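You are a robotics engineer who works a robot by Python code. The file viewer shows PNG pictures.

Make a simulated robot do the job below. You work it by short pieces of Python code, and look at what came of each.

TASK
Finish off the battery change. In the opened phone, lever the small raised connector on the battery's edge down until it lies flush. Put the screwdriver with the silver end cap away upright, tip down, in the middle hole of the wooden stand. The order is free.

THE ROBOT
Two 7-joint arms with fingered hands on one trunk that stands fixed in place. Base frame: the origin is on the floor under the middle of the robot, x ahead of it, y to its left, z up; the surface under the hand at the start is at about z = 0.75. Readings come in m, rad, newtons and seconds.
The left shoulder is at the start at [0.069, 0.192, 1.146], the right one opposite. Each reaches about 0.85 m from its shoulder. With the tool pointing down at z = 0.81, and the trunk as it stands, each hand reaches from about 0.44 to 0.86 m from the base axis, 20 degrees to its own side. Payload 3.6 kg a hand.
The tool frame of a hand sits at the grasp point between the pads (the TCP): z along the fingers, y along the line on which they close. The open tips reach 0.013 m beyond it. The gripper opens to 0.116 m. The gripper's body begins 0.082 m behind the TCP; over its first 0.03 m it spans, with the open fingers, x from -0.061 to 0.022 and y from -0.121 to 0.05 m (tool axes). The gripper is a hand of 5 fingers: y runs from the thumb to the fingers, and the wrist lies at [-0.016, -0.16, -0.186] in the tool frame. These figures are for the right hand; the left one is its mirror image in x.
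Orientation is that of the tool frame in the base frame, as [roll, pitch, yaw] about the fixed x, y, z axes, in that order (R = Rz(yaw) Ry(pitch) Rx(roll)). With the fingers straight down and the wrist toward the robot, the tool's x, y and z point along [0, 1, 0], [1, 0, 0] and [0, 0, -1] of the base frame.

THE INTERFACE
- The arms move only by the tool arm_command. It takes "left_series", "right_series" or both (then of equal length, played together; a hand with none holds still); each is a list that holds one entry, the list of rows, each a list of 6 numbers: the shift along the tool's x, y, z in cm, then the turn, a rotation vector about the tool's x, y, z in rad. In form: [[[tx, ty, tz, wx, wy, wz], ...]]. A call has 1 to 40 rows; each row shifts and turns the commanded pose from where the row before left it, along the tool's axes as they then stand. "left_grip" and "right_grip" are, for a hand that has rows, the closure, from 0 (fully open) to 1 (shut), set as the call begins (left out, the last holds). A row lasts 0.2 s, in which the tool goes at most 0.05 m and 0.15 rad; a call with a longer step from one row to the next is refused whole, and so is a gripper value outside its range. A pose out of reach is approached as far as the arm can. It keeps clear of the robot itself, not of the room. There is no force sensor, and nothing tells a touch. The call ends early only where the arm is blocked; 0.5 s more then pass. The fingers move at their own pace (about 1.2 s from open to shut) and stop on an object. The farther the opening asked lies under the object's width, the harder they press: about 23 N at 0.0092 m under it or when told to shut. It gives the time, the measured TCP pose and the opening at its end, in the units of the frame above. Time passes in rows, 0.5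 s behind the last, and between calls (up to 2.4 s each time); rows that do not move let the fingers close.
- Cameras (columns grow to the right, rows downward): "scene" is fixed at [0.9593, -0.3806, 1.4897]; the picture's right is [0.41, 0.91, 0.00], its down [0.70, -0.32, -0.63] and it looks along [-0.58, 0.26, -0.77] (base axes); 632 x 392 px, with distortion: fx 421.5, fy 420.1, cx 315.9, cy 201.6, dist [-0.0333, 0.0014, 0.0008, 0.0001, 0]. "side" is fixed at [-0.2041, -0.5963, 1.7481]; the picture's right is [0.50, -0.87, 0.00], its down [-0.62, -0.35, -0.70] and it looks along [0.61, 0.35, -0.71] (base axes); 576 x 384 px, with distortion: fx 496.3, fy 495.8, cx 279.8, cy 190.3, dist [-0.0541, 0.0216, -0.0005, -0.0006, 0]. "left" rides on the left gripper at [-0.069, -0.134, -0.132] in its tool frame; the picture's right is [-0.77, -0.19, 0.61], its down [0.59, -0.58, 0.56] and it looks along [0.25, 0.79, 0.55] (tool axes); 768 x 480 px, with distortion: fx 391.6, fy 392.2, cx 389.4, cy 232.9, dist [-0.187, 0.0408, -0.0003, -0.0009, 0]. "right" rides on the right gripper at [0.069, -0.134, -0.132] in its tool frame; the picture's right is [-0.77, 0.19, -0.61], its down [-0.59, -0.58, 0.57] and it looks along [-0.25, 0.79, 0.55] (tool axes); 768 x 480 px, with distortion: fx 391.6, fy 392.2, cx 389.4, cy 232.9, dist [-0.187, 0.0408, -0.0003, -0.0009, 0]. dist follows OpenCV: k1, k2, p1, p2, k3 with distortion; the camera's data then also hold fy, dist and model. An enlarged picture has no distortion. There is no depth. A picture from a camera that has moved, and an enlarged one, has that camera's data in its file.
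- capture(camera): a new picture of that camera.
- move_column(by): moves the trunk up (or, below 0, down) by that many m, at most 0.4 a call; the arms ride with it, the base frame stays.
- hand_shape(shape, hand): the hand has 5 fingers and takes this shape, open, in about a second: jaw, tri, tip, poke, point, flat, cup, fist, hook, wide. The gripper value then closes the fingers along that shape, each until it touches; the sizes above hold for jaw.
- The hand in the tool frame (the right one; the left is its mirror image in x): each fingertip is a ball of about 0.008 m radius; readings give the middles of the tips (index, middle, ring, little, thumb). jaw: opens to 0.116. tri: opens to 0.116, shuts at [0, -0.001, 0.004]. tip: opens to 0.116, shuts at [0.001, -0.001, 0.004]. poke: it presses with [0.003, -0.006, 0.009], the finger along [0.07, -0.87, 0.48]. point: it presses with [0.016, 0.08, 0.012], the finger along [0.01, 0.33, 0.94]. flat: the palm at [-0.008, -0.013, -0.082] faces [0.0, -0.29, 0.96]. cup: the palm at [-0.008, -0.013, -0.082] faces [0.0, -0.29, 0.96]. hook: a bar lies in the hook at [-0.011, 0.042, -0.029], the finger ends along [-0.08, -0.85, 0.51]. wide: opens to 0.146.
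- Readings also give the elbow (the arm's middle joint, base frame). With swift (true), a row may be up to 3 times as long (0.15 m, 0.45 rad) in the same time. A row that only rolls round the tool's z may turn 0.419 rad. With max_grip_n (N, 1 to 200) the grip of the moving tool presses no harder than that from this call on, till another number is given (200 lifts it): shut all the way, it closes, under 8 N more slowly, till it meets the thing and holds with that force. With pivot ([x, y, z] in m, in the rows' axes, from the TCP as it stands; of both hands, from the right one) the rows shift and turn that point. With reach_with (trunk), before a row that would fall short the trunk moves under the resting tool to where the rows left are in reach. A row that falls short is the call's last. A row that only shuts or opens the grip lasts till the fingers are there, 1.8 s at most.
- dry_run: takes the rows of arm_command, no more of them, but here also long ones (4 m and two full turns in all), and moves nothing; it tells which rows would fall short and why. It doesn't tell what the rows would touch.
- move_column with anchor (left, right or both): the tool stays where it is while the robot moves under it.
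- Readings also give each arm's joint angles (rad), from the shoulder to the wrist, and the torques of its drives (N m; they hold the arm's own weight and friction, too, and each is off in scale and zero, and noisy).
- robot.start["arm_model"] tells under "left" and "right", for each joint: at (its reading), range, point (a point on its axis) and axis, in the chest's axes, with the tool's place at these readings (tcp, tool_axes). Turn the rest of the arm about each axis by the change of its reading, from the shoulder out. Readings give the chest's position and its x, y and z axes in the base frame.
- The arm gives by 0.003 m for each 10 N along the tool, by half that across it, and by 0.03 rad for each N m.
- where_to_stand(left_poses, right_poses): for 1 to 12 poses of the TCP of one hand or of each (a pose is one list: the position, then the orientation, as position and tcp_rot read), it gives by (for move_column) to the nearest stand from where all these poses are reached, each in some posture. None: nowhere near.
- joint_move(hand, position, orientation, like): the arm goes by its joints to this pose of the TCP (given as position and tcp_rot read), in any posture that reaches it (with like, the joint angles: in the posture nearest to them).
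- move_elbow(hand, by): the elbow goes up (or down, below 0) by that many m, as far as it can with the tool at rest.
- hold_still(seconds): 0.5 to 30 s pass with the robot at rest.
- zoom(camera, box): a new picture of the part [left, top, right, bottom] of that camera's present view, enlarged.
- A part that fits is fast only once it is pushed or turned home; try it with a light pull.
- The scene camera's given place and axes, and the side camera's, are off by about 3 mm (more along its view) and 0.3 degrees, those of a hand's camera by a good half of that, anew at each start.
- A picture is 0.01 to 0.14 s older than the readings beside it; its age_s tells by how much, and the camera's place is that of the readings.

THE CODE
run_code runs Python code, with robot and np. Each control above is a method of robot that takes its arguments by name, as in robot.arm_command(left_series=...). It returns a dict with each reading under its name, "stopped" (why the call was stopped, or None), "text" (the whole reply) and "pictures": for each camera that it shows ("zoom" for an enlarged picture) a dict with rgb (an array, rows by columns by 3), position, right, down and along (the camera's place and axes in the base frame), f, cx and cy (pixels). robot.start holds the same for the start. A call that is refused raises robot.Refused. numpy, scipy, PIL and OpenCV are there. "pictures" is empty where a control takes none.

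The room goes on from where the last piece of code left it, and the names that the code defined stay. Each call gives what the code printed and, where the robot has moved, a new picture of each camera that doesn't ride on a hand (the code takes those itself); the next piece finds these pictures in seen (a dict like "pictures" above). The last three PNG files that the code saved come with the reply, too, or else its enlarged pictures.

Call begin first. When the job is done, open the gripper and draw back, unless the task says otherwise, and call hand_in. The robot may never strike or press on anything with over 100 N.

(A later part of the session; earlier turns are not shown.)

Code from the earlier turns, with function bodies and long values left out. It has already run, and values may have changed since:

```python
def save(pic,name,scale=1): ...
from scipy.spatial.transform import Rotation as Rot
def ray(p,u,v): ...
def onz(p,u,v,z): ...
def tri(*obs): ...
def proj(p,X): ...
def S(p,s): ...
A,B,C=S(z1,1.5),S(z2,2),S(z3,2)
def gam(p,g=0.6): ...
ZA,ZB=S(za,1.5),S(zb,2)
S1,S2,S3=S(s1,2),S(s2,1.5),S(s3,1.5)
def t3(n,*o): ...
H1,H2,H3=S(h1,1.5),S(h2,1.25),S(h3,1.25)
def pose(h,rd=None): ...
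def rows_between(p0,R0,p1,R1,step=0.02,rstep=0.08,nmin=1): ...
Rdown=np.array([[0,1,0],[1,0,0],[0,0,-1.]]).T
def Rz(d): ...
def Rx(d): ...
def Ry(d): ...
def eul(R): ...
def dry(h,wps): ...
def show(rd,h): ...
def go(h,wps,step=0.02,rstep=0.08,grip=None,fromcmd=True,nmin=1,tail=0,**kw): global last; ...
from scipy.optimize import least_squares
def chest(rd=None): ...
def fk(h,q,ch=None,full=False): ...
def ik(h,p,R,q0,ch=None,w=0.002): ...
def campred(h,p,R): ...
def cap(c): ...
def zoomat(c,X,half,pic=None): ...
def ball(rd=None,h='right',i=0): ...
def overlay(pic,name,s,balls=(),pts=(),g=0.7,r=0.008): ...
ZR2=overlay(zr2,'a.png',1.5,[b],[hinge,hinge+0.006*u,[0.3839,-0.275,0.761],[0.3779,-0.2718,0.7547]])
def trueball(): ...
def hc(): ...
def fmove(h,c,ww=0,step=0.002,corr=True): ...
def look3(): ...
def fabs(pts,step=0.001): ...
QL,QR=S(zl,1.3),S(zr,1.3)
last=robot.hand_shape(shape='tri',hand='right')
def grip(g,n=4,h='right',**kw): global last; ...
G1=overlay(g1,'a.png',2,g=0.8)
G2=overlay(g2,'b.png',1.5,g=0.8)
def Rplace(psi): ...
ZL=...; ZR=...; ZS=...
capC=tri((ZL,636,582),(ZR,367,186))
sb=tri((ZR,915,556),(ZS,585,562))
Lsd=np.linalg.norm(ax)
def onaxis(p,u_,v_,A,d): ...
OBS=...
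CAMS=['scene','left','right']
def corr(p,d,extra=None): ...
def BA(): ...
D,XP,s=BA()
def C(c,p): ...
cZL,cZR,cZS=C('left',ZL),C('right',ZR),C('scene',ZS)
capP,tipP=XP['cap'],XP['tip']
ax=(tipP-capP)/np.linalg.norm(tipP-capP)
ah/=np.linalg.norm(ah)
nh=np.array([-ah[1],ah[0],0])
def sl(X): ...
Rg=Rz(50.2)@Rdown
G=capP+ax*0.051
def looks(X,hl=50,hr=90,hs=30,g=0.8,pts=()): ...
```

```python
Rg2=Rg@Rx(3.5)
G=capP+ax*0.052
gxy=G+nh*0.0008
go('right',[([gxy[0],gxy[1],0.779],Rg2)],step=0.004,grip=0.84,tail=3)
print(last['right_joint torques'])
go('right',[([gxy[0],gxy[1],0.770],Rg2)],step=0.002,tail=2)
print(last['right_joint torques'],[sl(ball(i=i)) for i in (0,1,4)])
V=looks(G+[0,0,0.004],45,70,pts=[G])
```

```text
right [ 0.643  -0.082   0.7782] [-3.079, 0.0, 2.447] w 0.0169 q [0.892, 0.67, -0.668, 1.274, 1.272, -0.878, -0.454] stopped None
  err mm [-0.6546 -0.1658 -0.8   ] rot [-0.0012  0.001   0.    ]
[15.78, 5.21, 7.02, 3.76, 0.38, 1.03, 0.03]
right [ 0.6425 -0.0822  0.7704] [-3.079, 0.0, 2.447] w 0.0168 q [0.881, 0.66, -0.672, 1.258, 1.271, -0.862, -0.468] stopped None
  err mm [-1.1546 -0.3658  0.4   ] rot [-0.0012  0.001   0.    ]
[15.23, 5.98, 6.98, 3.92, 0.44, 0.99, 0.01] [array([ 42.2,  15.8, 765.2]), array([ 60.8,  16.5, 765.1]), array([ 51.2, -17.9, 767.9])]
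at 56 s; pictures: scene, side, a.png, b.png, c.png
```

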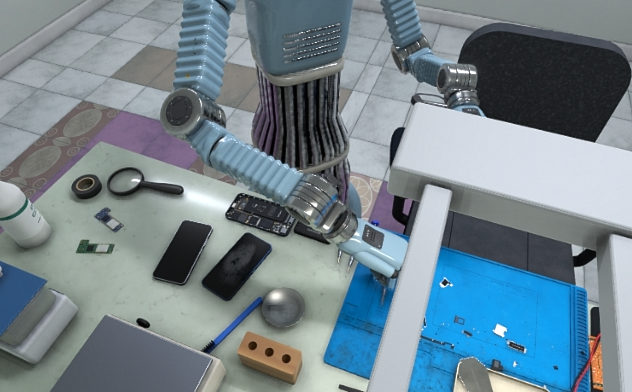

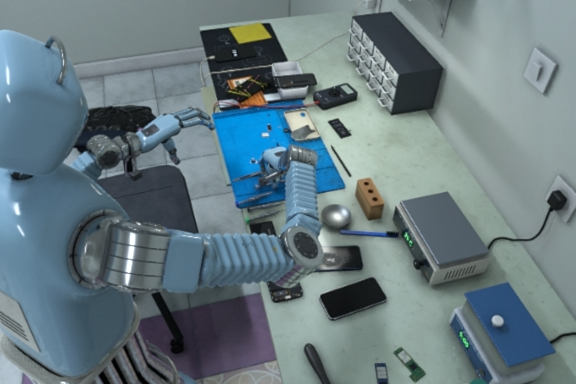

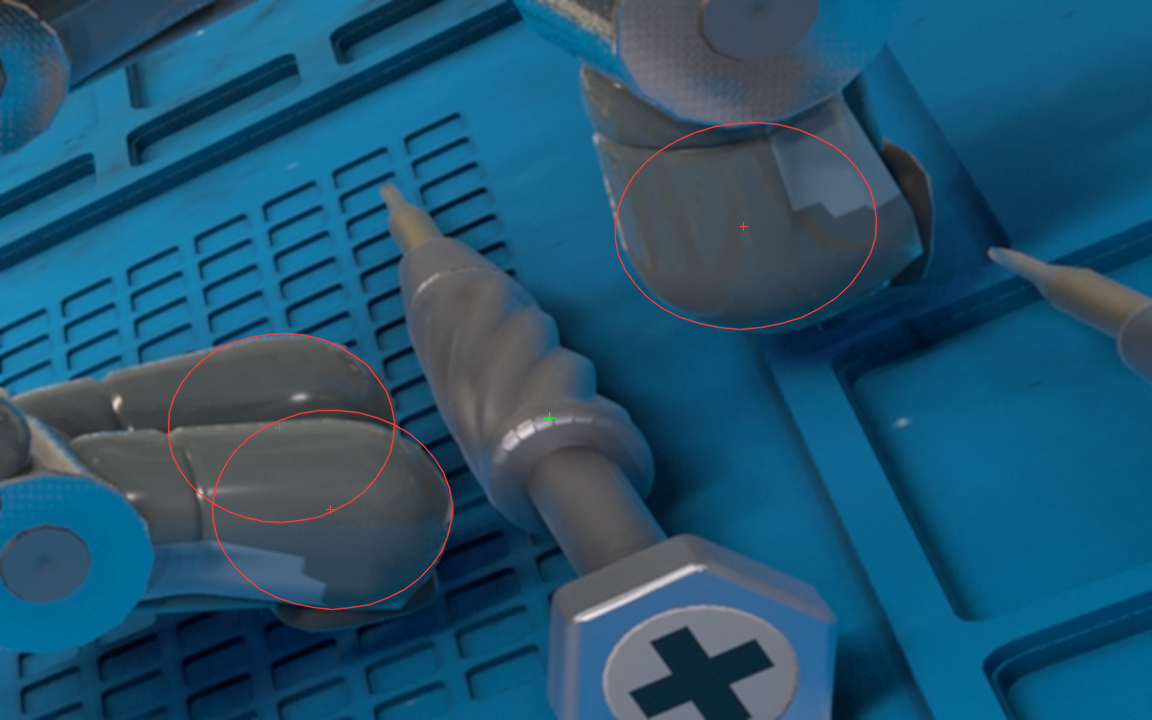

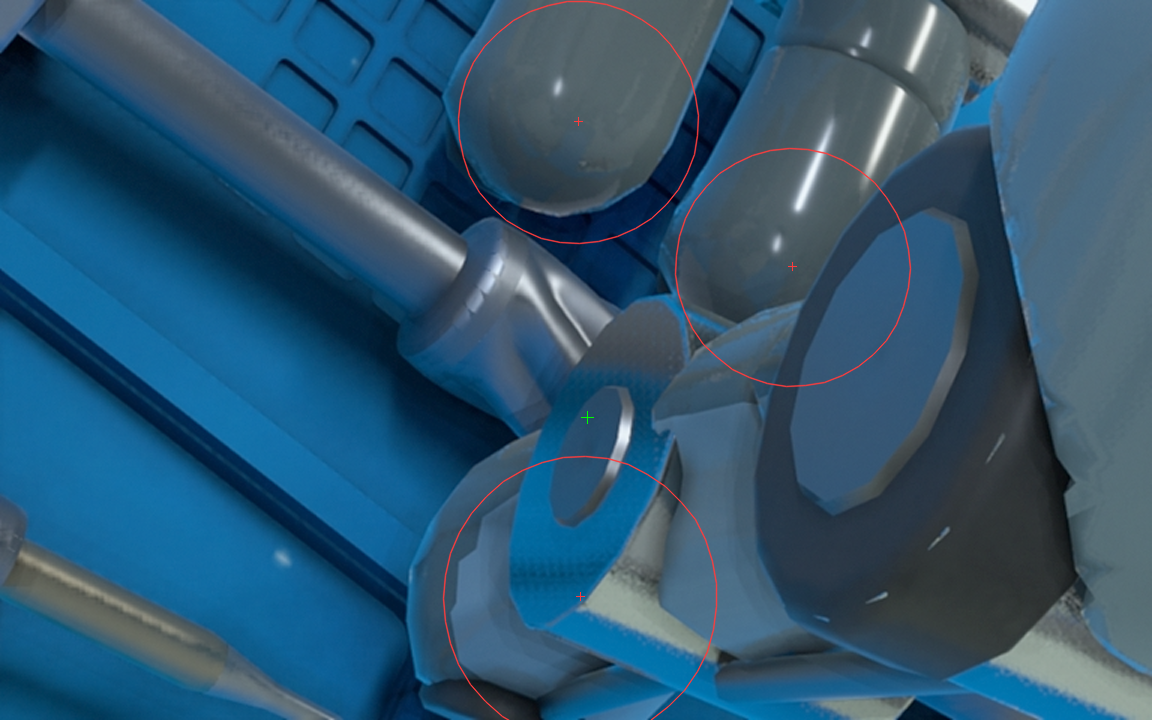

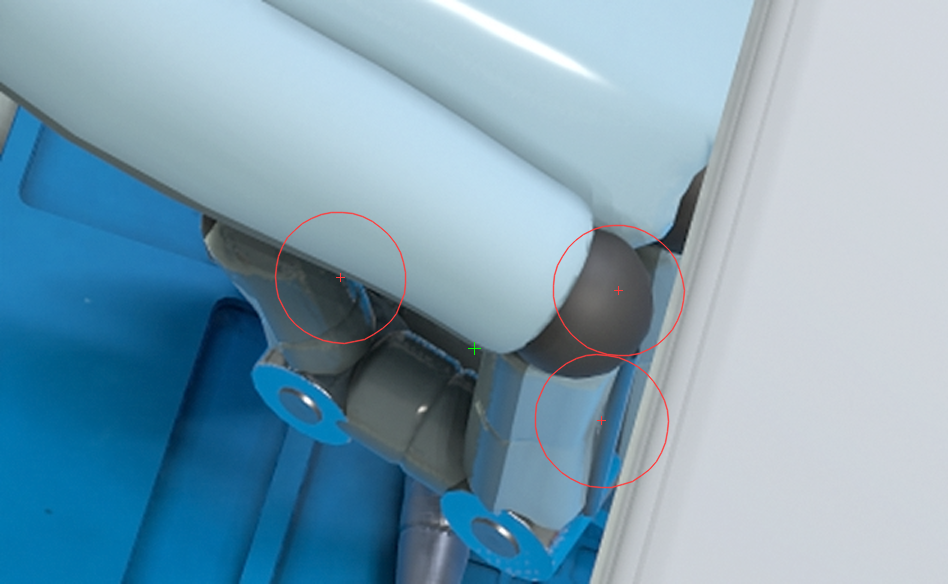

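```python
gxy=G+nh*0.0018+ah*0.0007
for zz in (0.768,0.7668,0.7656,0.7644):
    go('right',[([gxy[0],gxy[1],zz],Rg2)],step=0.001,tail=2)
    print('   ',last['right_joint torques'],[sl(ball(i=i)) for i in (0,1,4)])
    if pose('right')[0][2]-zz>0.0012 or last['right_joint torques'][5]<0.75: break
V=looks(G+[0,0,0.004],45,70,pts=[G])
```

```text
right [ 0.6447 -0.0815  0.7672] [-3.079, 0.0, 2.447] w 0.0168 q [0.885, 0.654, -0.672, 1.243, 1.276, -0.86, -0.482] stopped None
  err mm [-0.1326  0.0146 -0.8   ] rot [-0.0012  0.001   0.    ]
    [15.87, 5.7, 6.8, 3.67, 0.46, 0.9, 0.02] [array([ 43.4,  17.7, 762. ]), array([ 62. ,  18.4, 761.9]), array([ 52.5, -16. , 764.7])]
right [ 0.6451 -0.0816  0.767 ] [-3.077, 0.0, 2.447] w 0.0167 q [0.887, 0.653, -0.672, 1.239, 1.276, -0.86, -0.483] stopped None
  err mm [ 0.2674 -0.0854  0.2   ] rot [-0.0027  0.0022  0.    ]
    [14.79, 5.28, 5.88, 3.35, 0.33, 0.73, -0.02] [array([ 43.8,  17.9, 761.8]), array([ 62.4,  18.6, 761.7]), array([ 52.8, -15.8, 764.5])]
at 58 s; pictures: scene, side, a.png, b.png, c.png
```

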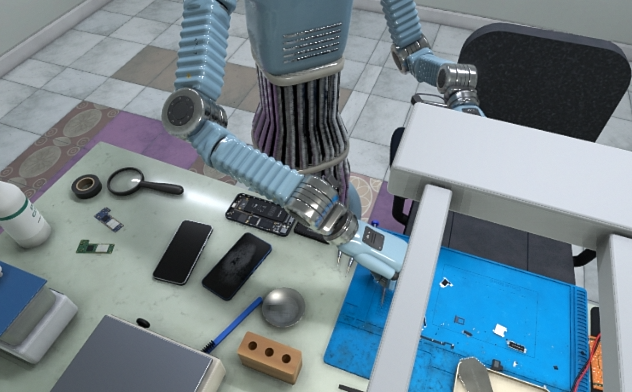

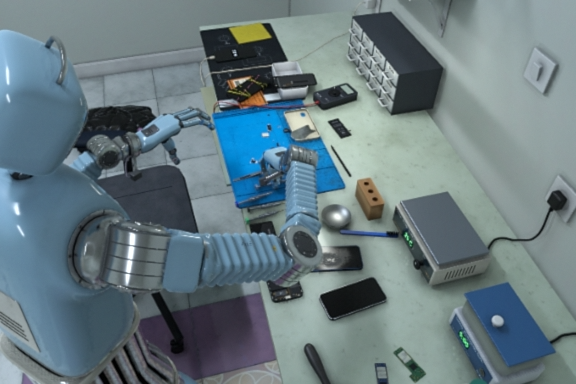

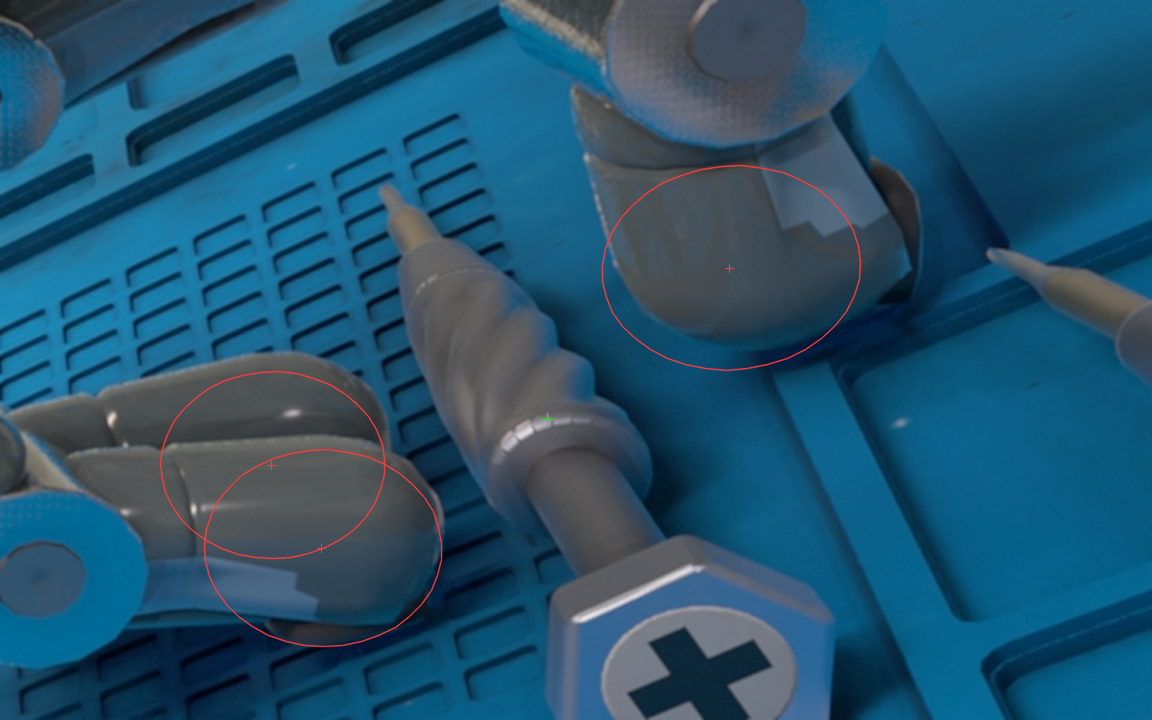

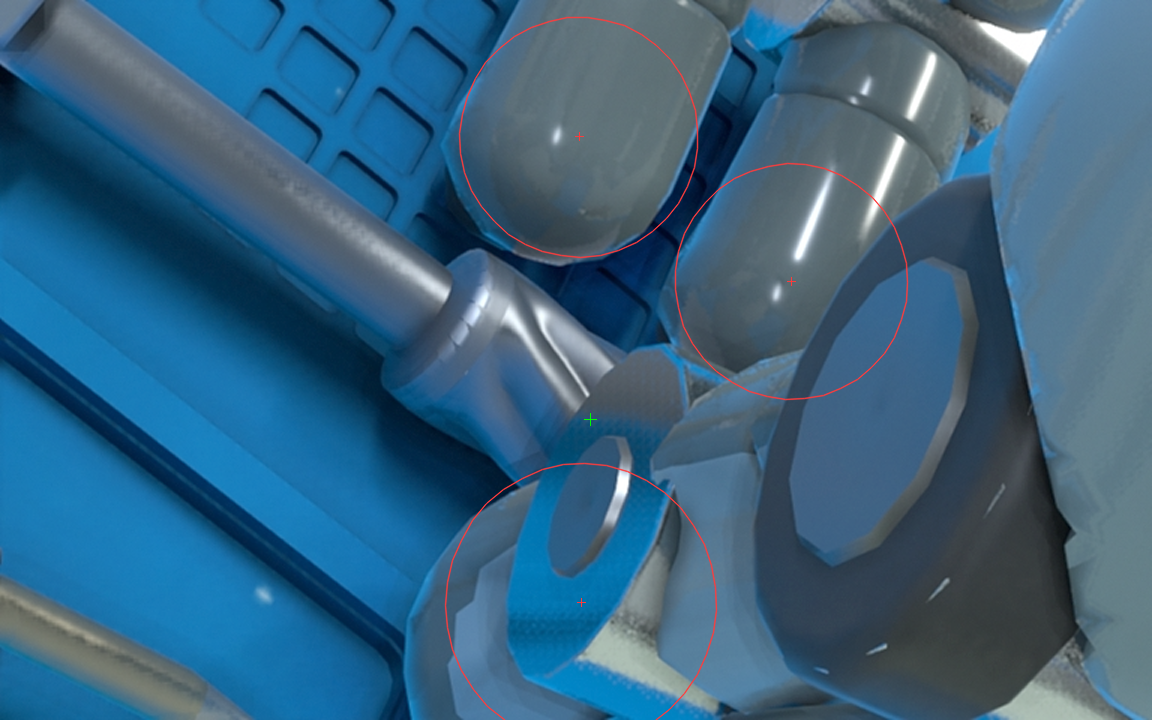

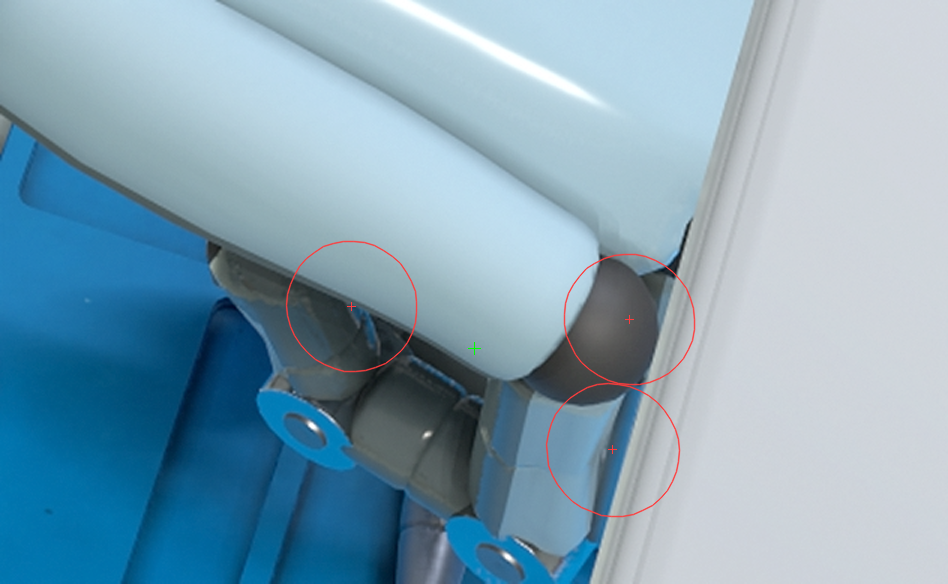

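```python
grip(1.0,n=8,max_grip_n=10)
show(last,'right');print(last['right_joint torques'],[sl(ball(i=i)) for i in (0,1,4)])
V=looks(G+[0,0,0.004],45,70,pts=[G])
```

```text
1.0 0.0059 [[0.0091, 0.0069, 0.0038], [-0.0095, 0.0076, 0.003], [-0.0005, -0.0138, 0.0034]]
right [ 0.6444 -0.0811  0.7672] [-3.079, 0.0, 2.446] w 0.0059 q [0.887, 0.651, -0.672, 1.241, 1.274, -0.859, -0.48] stopped None
[13.65, 5.78, 5.59, 3.1, 0.27, 0.4, 0.0] [array([ 43. ,   8.5, 763. ]), array([ 61.6,   9.2, 763.7]), array([ 52.6, -12.1, 764.7])]
at 60 s; pictures: scene, side, a.png, b.png, c.png
```

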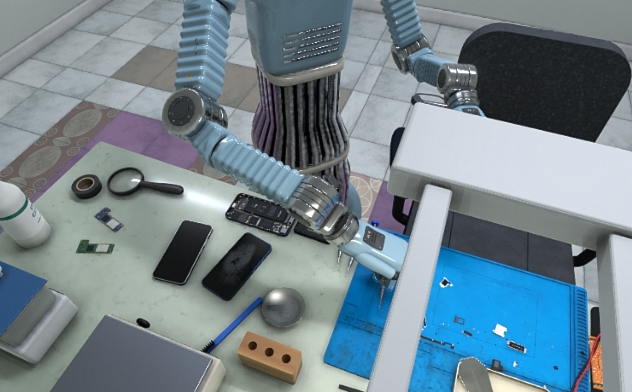

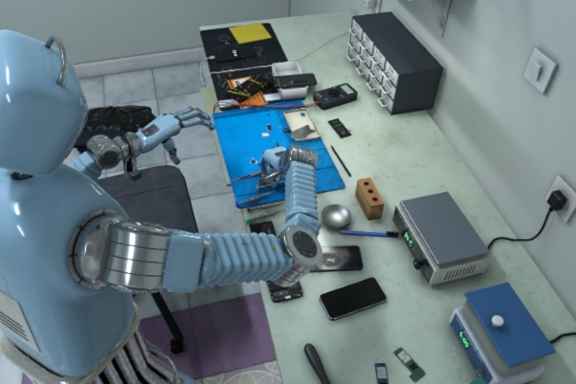

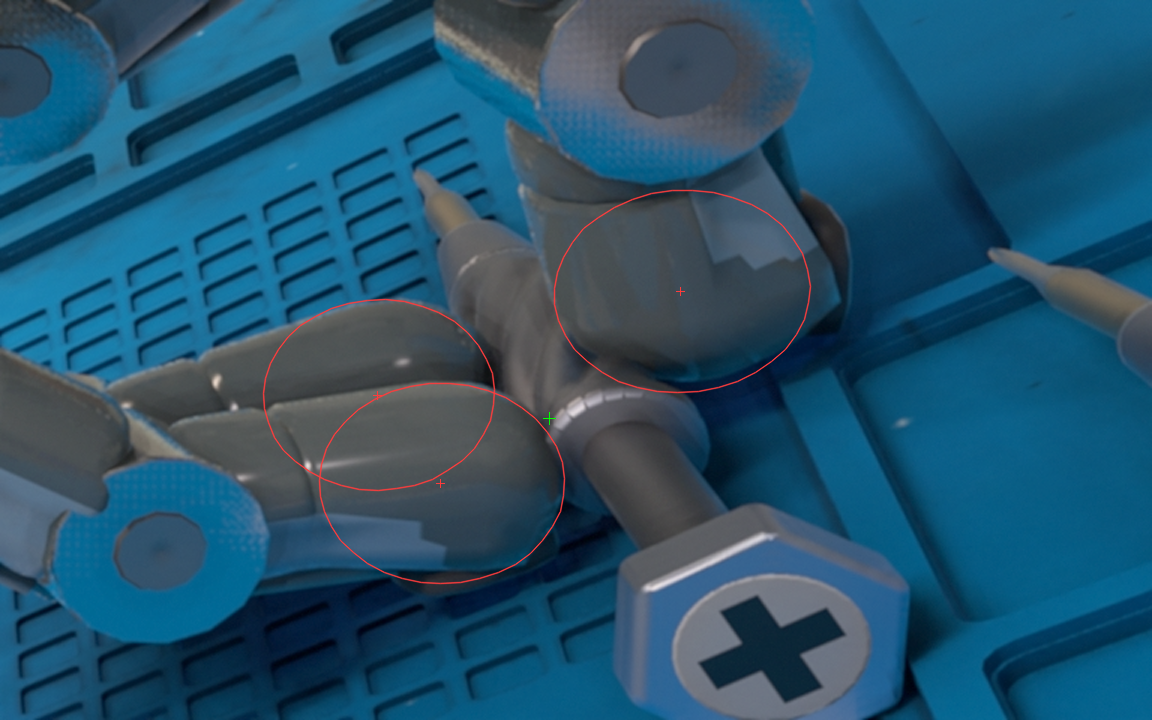

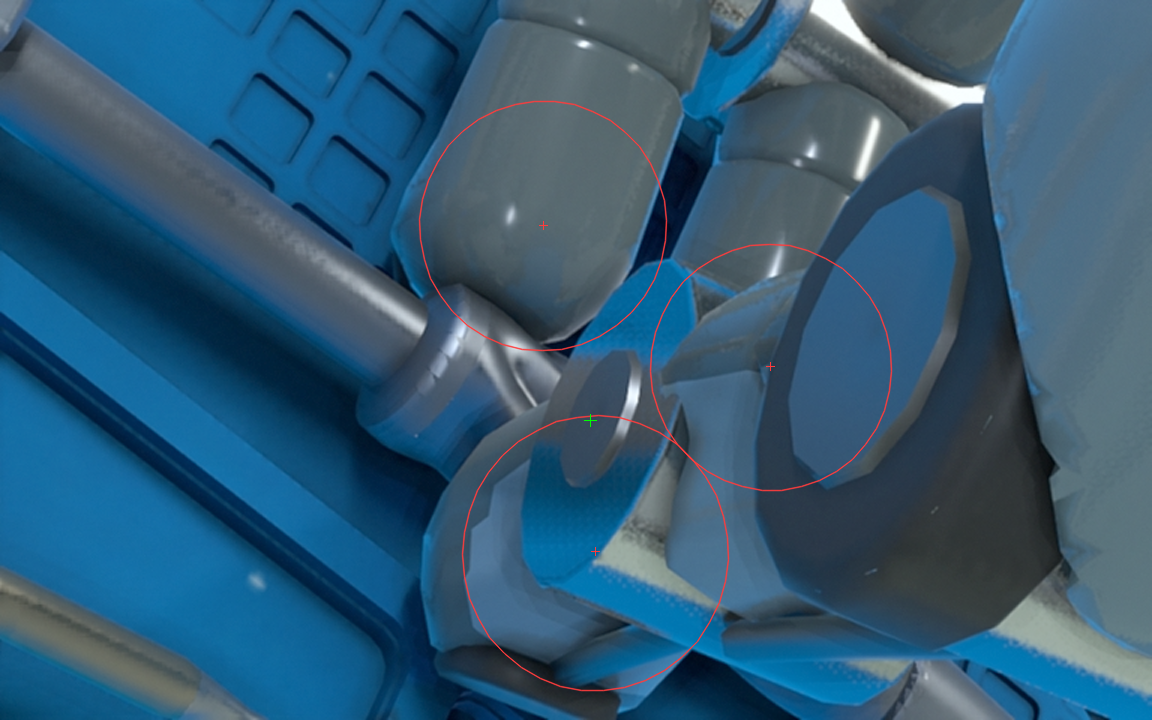

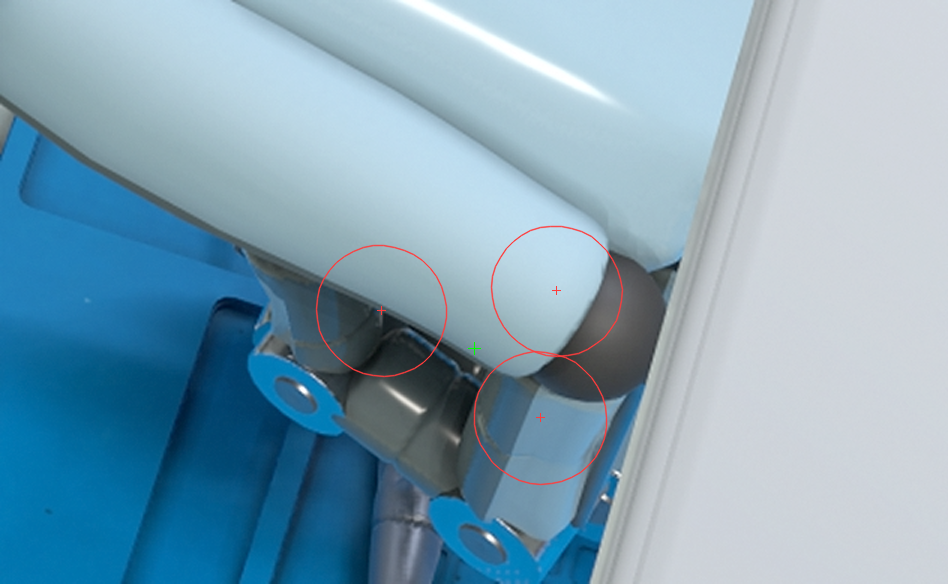

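```python
go('right',[([gxy[0],gxy[1],0.775],Rg2)],step=0.001,tail=3)
print(last['right_joint torques'],last['right_fingertips'],[sl(ball(i=i)) for i in (0,1,4)])
V=looks(G+[0,0,0.008],55,110,pts=[G])
```

```text
right [ 0.6448 -0.0823  0.7748] [-3.079, 0.0, 2.447] w 0.0064 q [0.897, 0.672, -0.691, 1.257, 1.288, -0.857, -0.463] stopped None
  err mm [-0.0326 -0.7854 -0.2   ] rot [-0.0012  0.001   0.    ]
[15.3, 5.57, 6.83, 3.63, 0.39, 0.97, -0.01] [[0.0096, 0.0041, 0.0046], [-0.0088, 0.0036, 0.0036], [-0.0245, -0.0268, -0.0509], [-0.0375, -0.0291, -0.0601], [0.0009, -0.0107, 0.0031]] [array([ 43.5,   5. , 770. ]), array([ 61.9,   4.5, 771. ]), array([ 52.2,  -9.7, 772.4])]
at 64 s; pictures: scene, side, a.png, b.png, c.png
```

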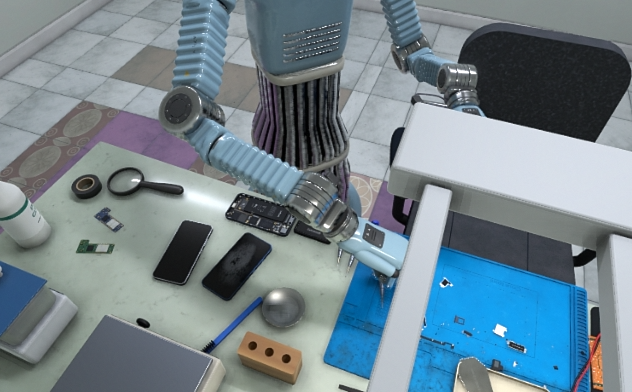

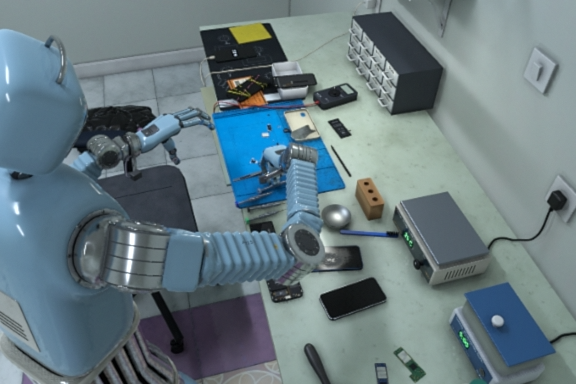

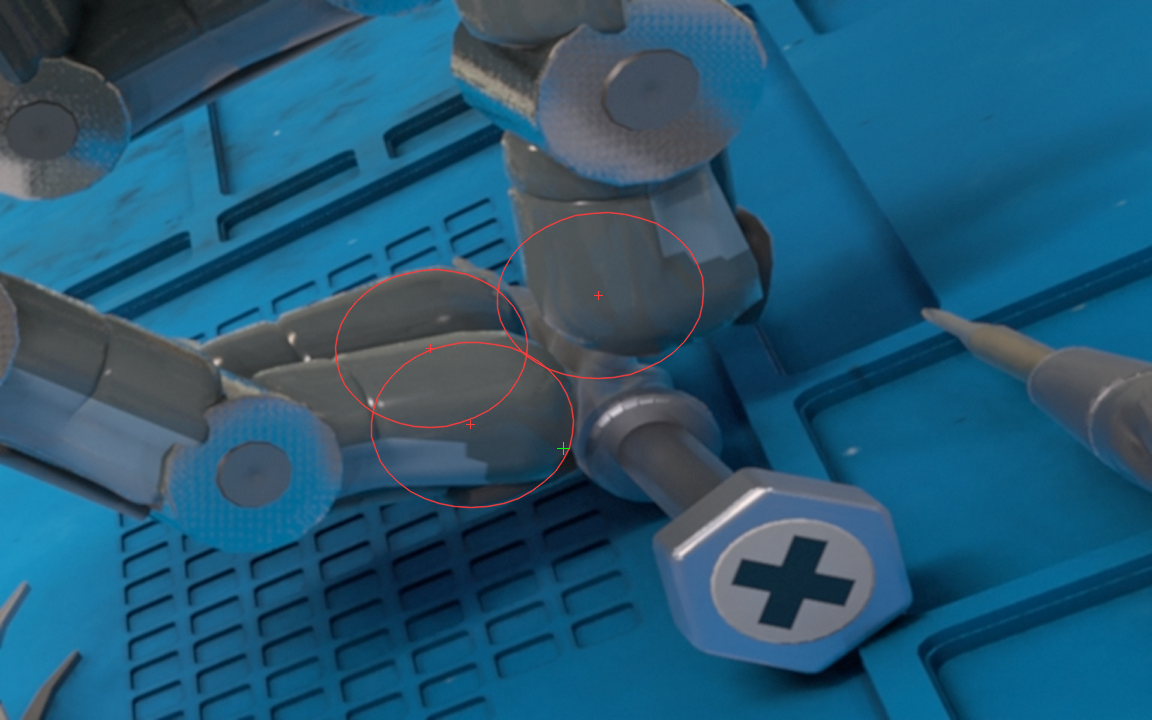

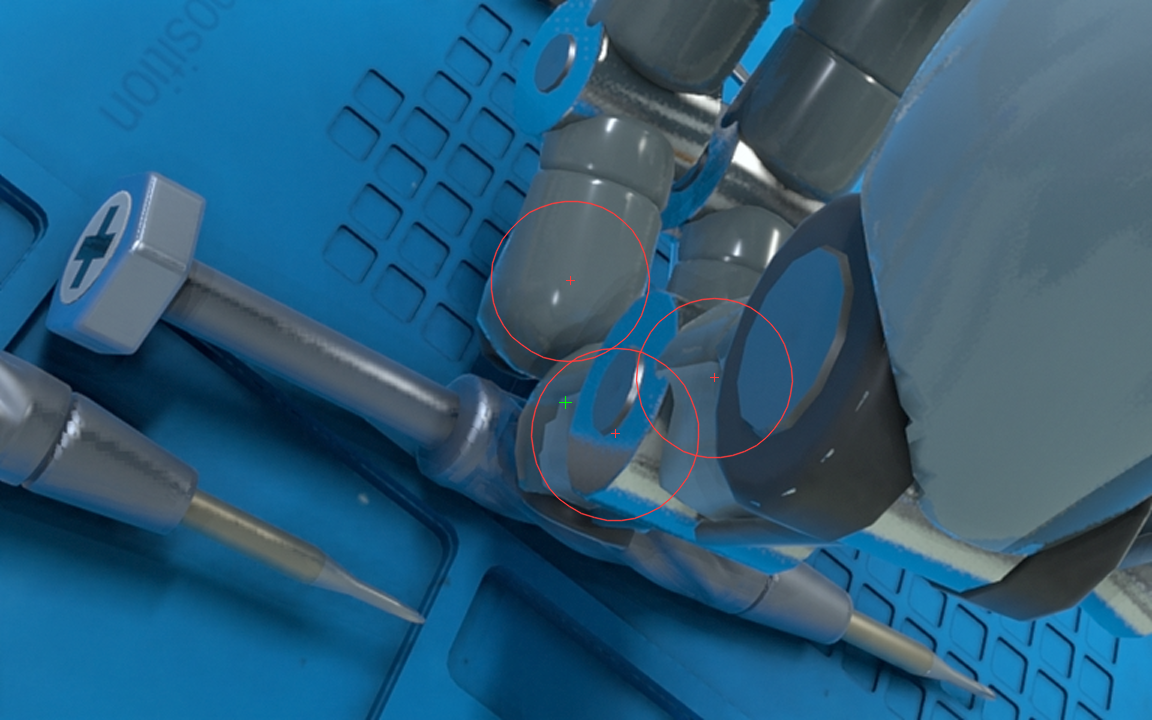

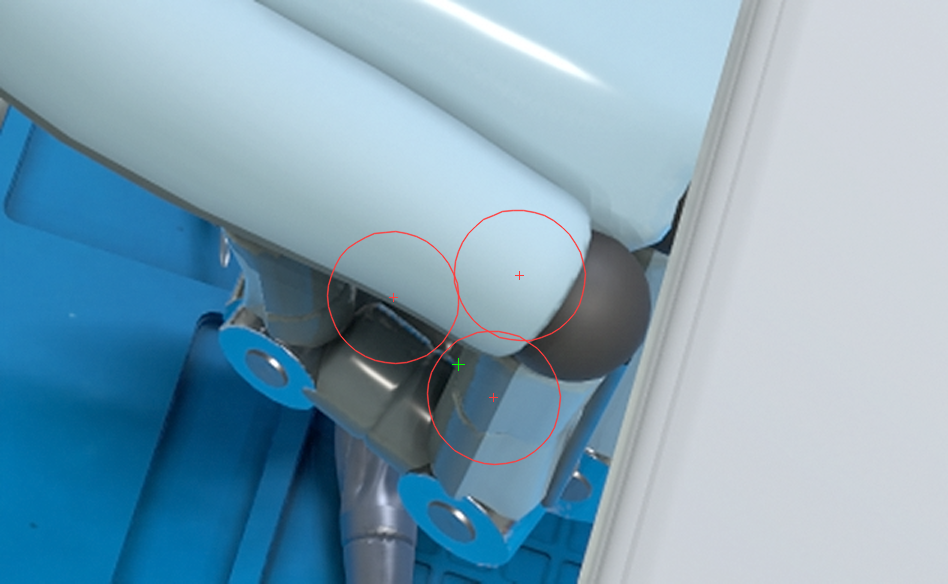

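```python
go('right',[([gxy[0],gxy[1],0.785],Rg2)],step=0.003)
go('right',[([gxy[0],gxy[1],0.835],Rg2)],step=0.01,grip=0.8,tail=3)
V=looks(G+[0,0,0.0],55,110,45,pts=[capP,tipP])
```

```text
right [ 0.645  -0.081   0.7856] [-3.079, 0.0, 2.446] w 0.0056 q [0.904, 0.682, -0.688, 1.281, 1.283, -0.873, -0.438] stopped None
  err mm [0.1674 0.5146 0.6   ] rot [-0.0012  0.001  -0.001 ]
right [ 0.6448 -0.0817  0.835 ] [-3.079, 0.0, 2.447] w 0.0226 q [0.951, 0.737, -0.66, 1.37, 1.286, -0.956, -0.353] stopped None
  err mm [-0.0326 -0.1854  0.    ] rot [-0.0012  0.001   0.    ]
at 67 s; pictures: scene, side, a.png, b.png, c.png
```

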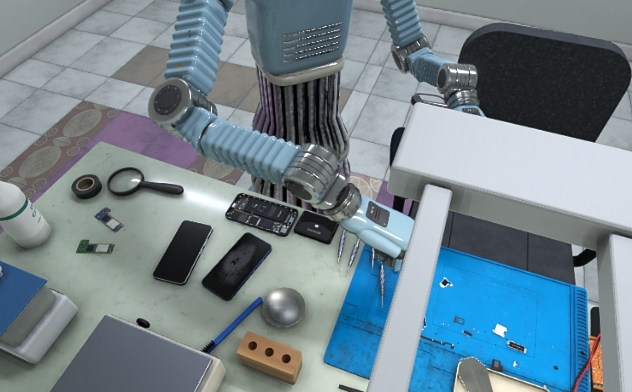

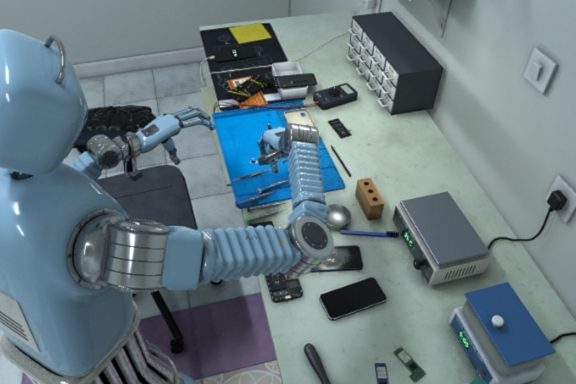

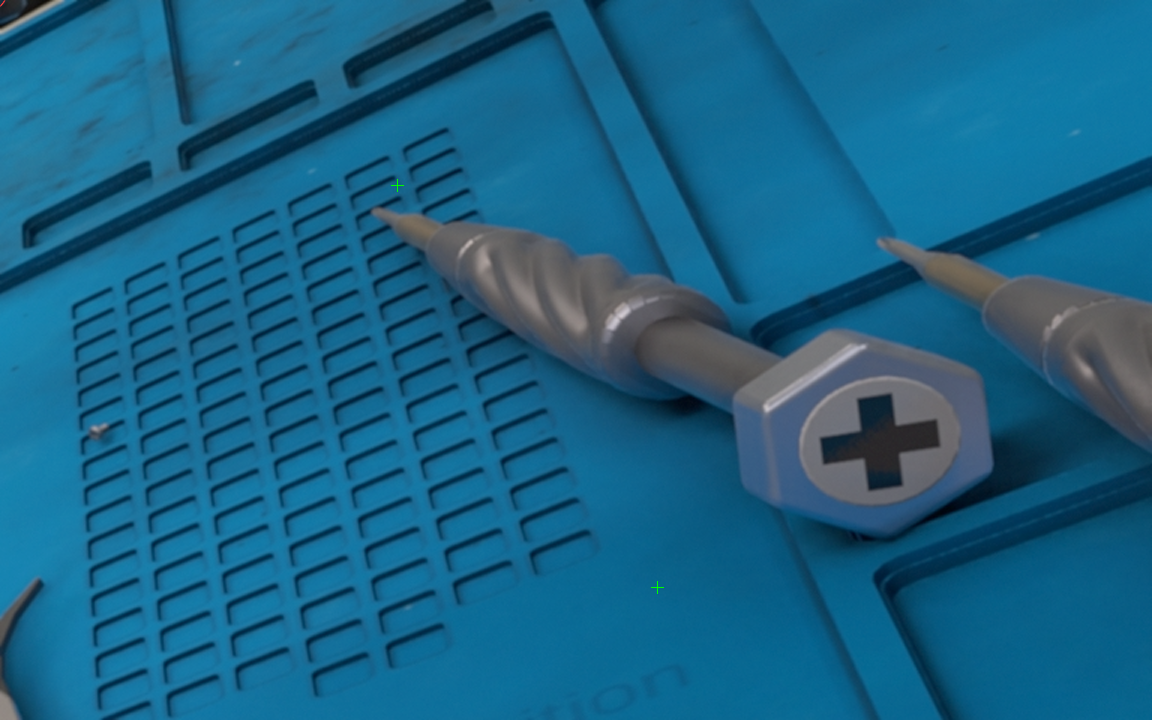

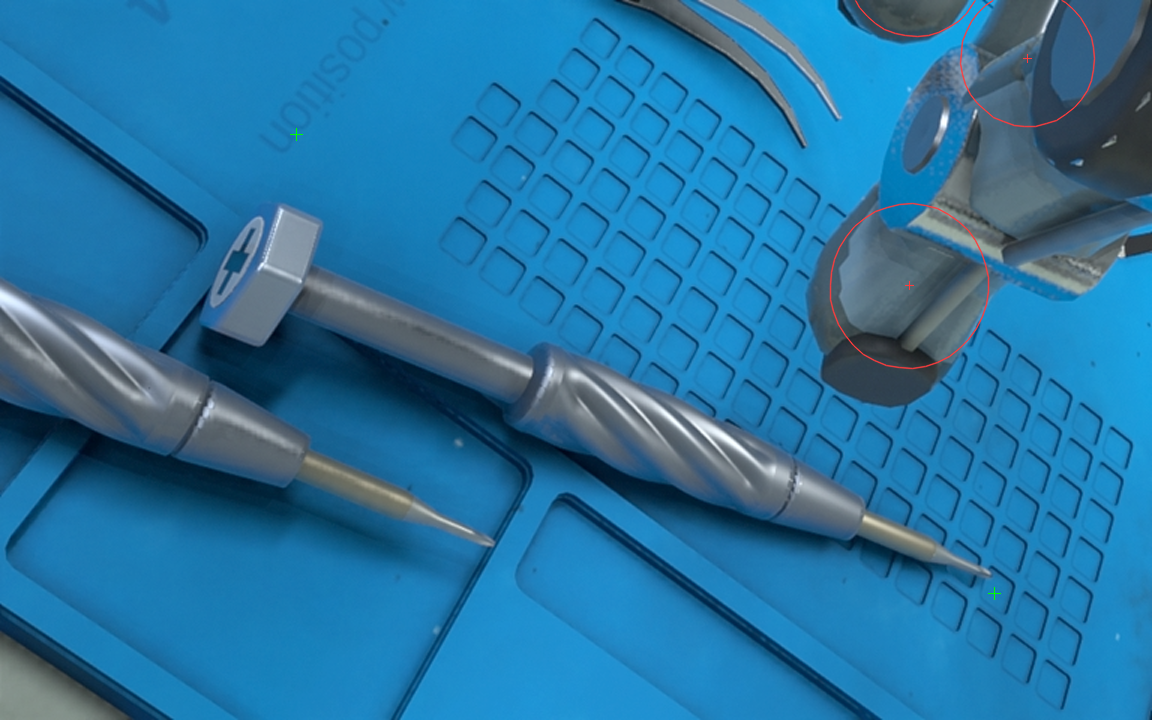

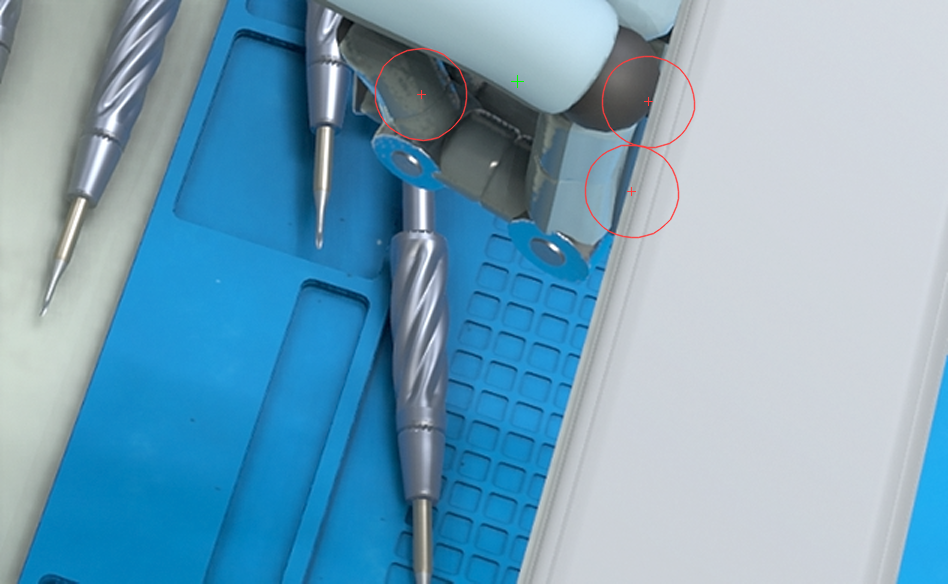

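```python
a,b,c=V
cap2,e1=tri((a,880,441),(b,237,261));tip2,e2=tri((a,373,211),(b,992,574))
print(sl(cap2),e1,sl(tip2),e2,np.linalg.norm(cap2-tip2))
print('bluetip',sl(tri((a,878,242),(b,495,543))[0]),sl(tri((a,878,242),(b,495,543),(c,319,248))[0]))
print('speck',sl(tri((c,382,242),(b,458,442))[0]))
print('speck grid',sl(tri((a,408,606),(b,523,178))[0]),tri((a,408,606),(b,523,178))[1])
print('speck far',sl(tri((a,1033,237),(b,436,630))[0]),tri((a,1033,237),(b,436,630))[1])
print('pocket corner',sl(tri((a,752,331),(b,530,468))[0]),tri((a,752,331),(b,530,468))[1])
print('pocket corner',sl(tri((a,875,572),(b,207,235))[0]),tri((a,875,572),(b,207,235))[1])
print('pocket corner',sl(tri((a,738,302),(b,562,492))[0]),tri((a,738,302),(b,562,492))[1])
ax2=(tip2-cap2)/np.linalg.norm(tip2-cap2);print(ax2,np.degrees(np.arctan2(ax2[1],ax2[0])))
for s_ in (8,15,23,38,50,60,80): print(s_,sl(cap2+ax2*s_/1000))
for uv in [(290,486),(306,440),(175,457),(210,375),(0,400)]: print('blue',sl(onz(b,*uv,0.761)))
```

```text
[  2.3 -18.9 764.7] [0.26, 0.26] [117.7   3.4 755.7] [0.09, 0.09] 0.11786006928460063
bluetip [ 46.6 -29.5 759.5] [ 46.2 -29.9 760. ]
speck [ 38.2 -19.2 754.4]
speck grid [ 30.1  17.9 753.4] [0.32, 0.32]
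speck far [ 46.1 -39.1 754. ] [0.29, 0.29]
pocket corner [ 47.7 -17.8 756. ] [0.35, 0.35]
pocket corner [ -1.5 -13.6 756.2] [0.49, 0.49]
pocket corner [ 52.7 -18.5 756.8] [0.51, 0.51]
[ 0.873  -0.4818 -0.0765] -28.89303138527272
8 [ 10.1 -17.4 764.1]
15 [ 17.  -16.1 763.6]
23 [ 24.8 -14.5 762.9]
38 [ 39.5 -11.7 761.8]
50 [ 51.3  -9.4 760.9]
60 [ 61.1  -7.5 760.1]
80 [ 80.6  -3.8 758.6]
blue [ 21.3 -36.4 761. ]
blue [ 20.3 -31.1 761. ]
blue [  8.6 -39.7 761. ]
blue [  7.1 -30.3 761. ]
blue [-10.1 -43.4 761. ]
at 67 s; pictures: none, as the robot has not moved
```

```python
yaw2=np.degrees(np.arctan2(ax2[1],ax2[0]))+90
R3=Rz(yaw2)@Rdown@Rx(4)
ah2=np.array([ax2[0],ax2[1],0]);ah2/=np.linalg.norm(ah2);nh2=np.array([-ah2[1],ah2[0],0])
G2p=cap2+ax2*0.060
g2=G2p+nh2*0.001
go('right',[([g2[0],g2[1],0.80],R3)],step=0.01,grip=0.84,tail=1)
go('right',[([g2[0],g2[1],0.776],R3)],step=0.004,tail=2)
print([sl(ball(i=i)) for i in (0,1,4)],sl(G2p))
V=looks(G2p+[0,0,0.004],55,100,pts=[G2p])
```

```text
right [ 0.6455 -0.0928  0.7989] [-3.068, -0.002, 2.638] w 0.0164 q [0.965, 0.67, -0.641, 1.136, 1.487, -1.012, -0.778] stopped None
  err mm [-0.2768  0.3896 -1.1   ] rot [-0.0023  0.0036  0.0007]
right [ 0.6452 -0.0956  0.7783] [-3.068, 0.0, 2.634] w 0.0163 q [0.946, 0.641, -0.639, 1.084, 1.487, -0.986, -0.834] stopped None
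  err mm [-0.5768 -2.4104  2.3   ] rot [-0.0033  0.0018 -0.0033]
[array([ 49.2,   5.4, 772.7]), array([ 69.1,   9.5, 772.1]), array([ 65.4, -26.1, 775.9])] [ 61.1  -7.5 760.1]
at 70 s; pictures: scene, side, a.png, b.png, c.png
```

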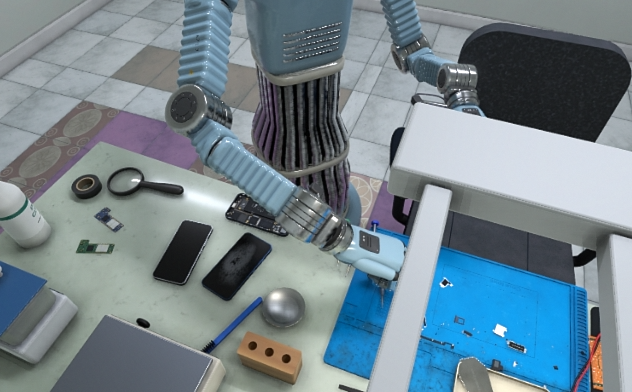

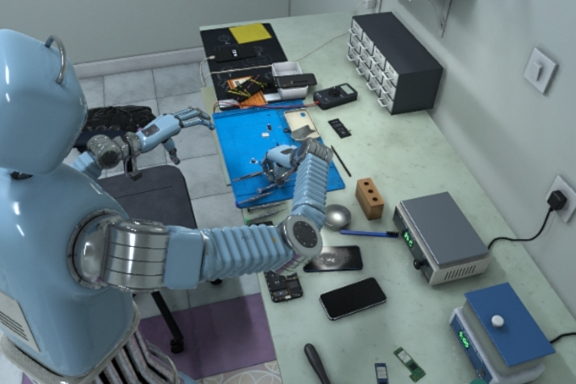

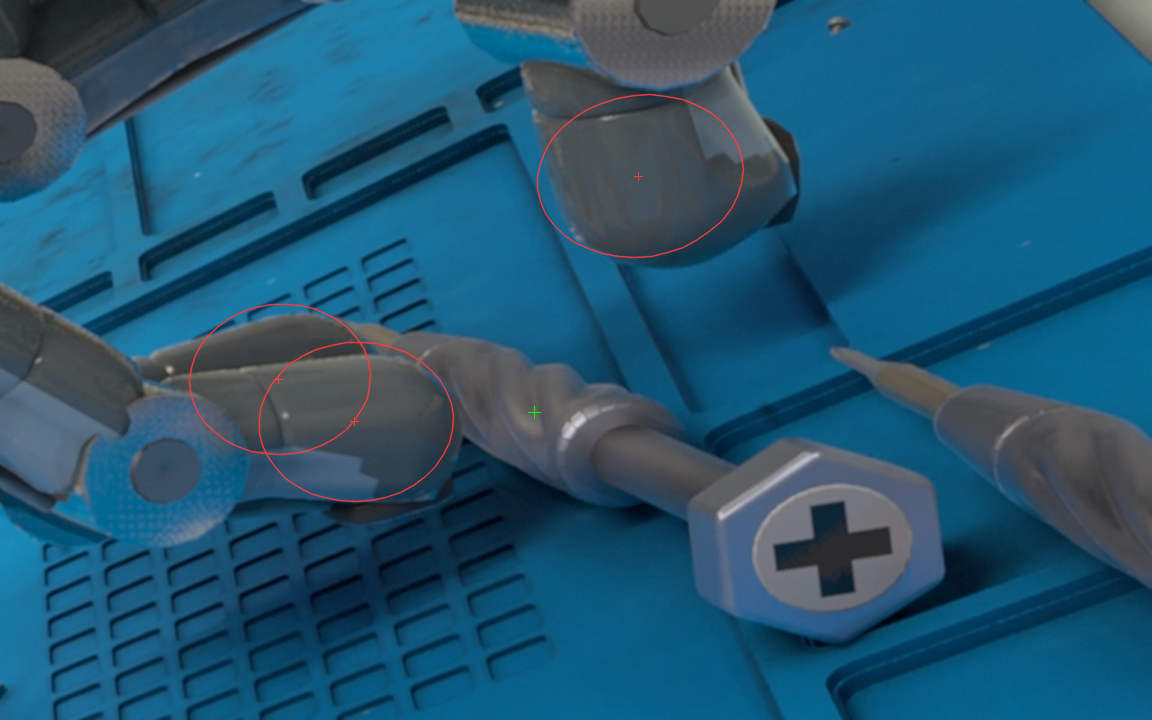

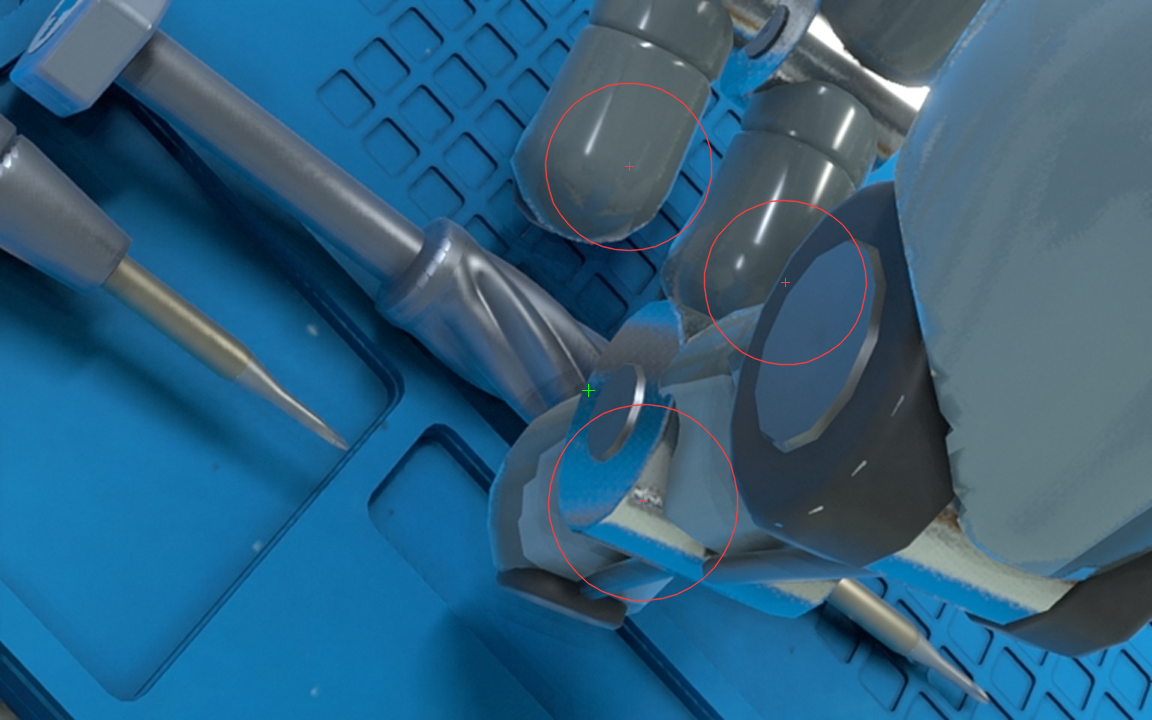

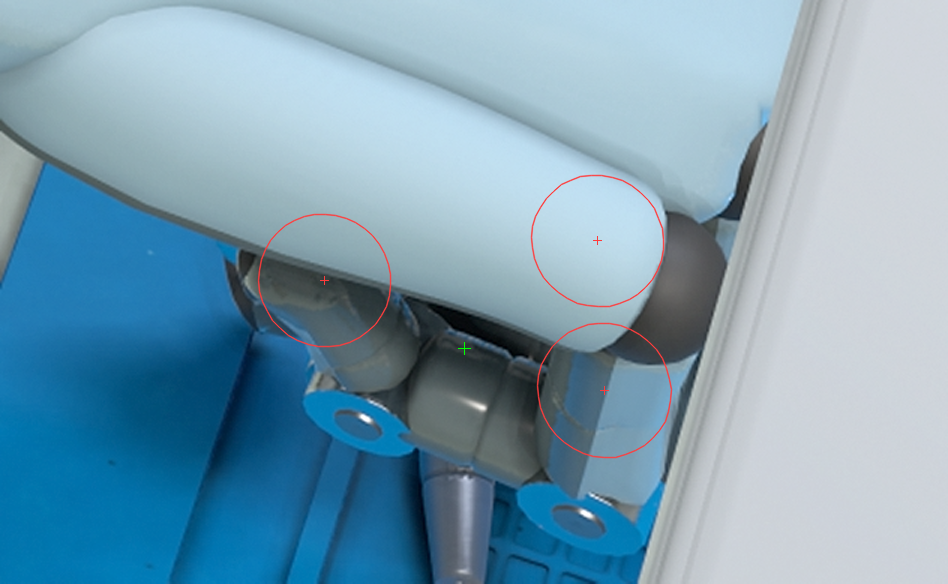

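```python
g2=G2p+nh2*0.002
go('right',[([g2[0],g2[1],0.7682],R3)],step=0.0015,tail=2)
print(last['right_joint torques'],[sl(ball(i=i)) for i in (0,1,4)])
grip(0.895,n=4,max_grip_n=3)
print(last['right_joint torques'],[sl(ball(i=i)) for i in (0,1,4)])
g3=g2+nh2*0.008
go('right',[([g3[0],g3[1],0.7682],R3)],step=0.001,tail=2)
print(last['right_joint torques'],[sl(ball(i=i)) for i in (0,1,4)])
V=looks(G2p+[0,0,0.004],55,100,pts=[G2p])
```

```text
right [ 0.6466 -0.0923  0.7676] [-3.068, 0.0, 2.634] w 0.0163 q [0.942, 0.623, -0.641, 1.058, 1.485, -0.974, -0.853] stopped None
  err mm [ 0.34   0.014 -0.6  ] rot [-0.0033  0.0018 -0.0033]
[16.08, 6.05, 6.33, 3.95, 0.77, 0.67, 0.01] [array([ 48.2,   8.8, 762. ]), array([ 68.1,  12.9, 761.4]), array([ 64.4, -22.6, 765.2])]
0.895 0.0126 [[0.0103, 0.0141, 0.0035], [-0.0102, 0.014, 0.0042], [-0.0002, -0.0149, 0.0032]]
[16.29, 5.49, 6.34, 3.79, 0.74, 0.68, 0.01] [array([ 48.4,   6.2, 763.2]), array([ 68.6,   9.9, 762.5]), array([ 64.1, -20.2, 765.6])]
right [ 0.6481 -0.0859  0.7679] [-3.068, 0.0, 2.634] w 0.0122 q [0.958, 0.604, -0.646, 1.033, 1.482, -0.972, -0.855] stopped None
  err mm [-2.0254 -0.5902 -0.3   ] rot [-0.0033  0.0018 -0.0033]
[16.85, 5.39, 6.38, 3.62, 0.85, 0.74, -0.05] [array([ 45.3,  12.2, 763.4]), array([ 65.5,  15.8, 762.7]), array([ 61. , -14.3, 765.8])]
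at 75 s; pictures: scene, side, a.png, b.png, c.png
```

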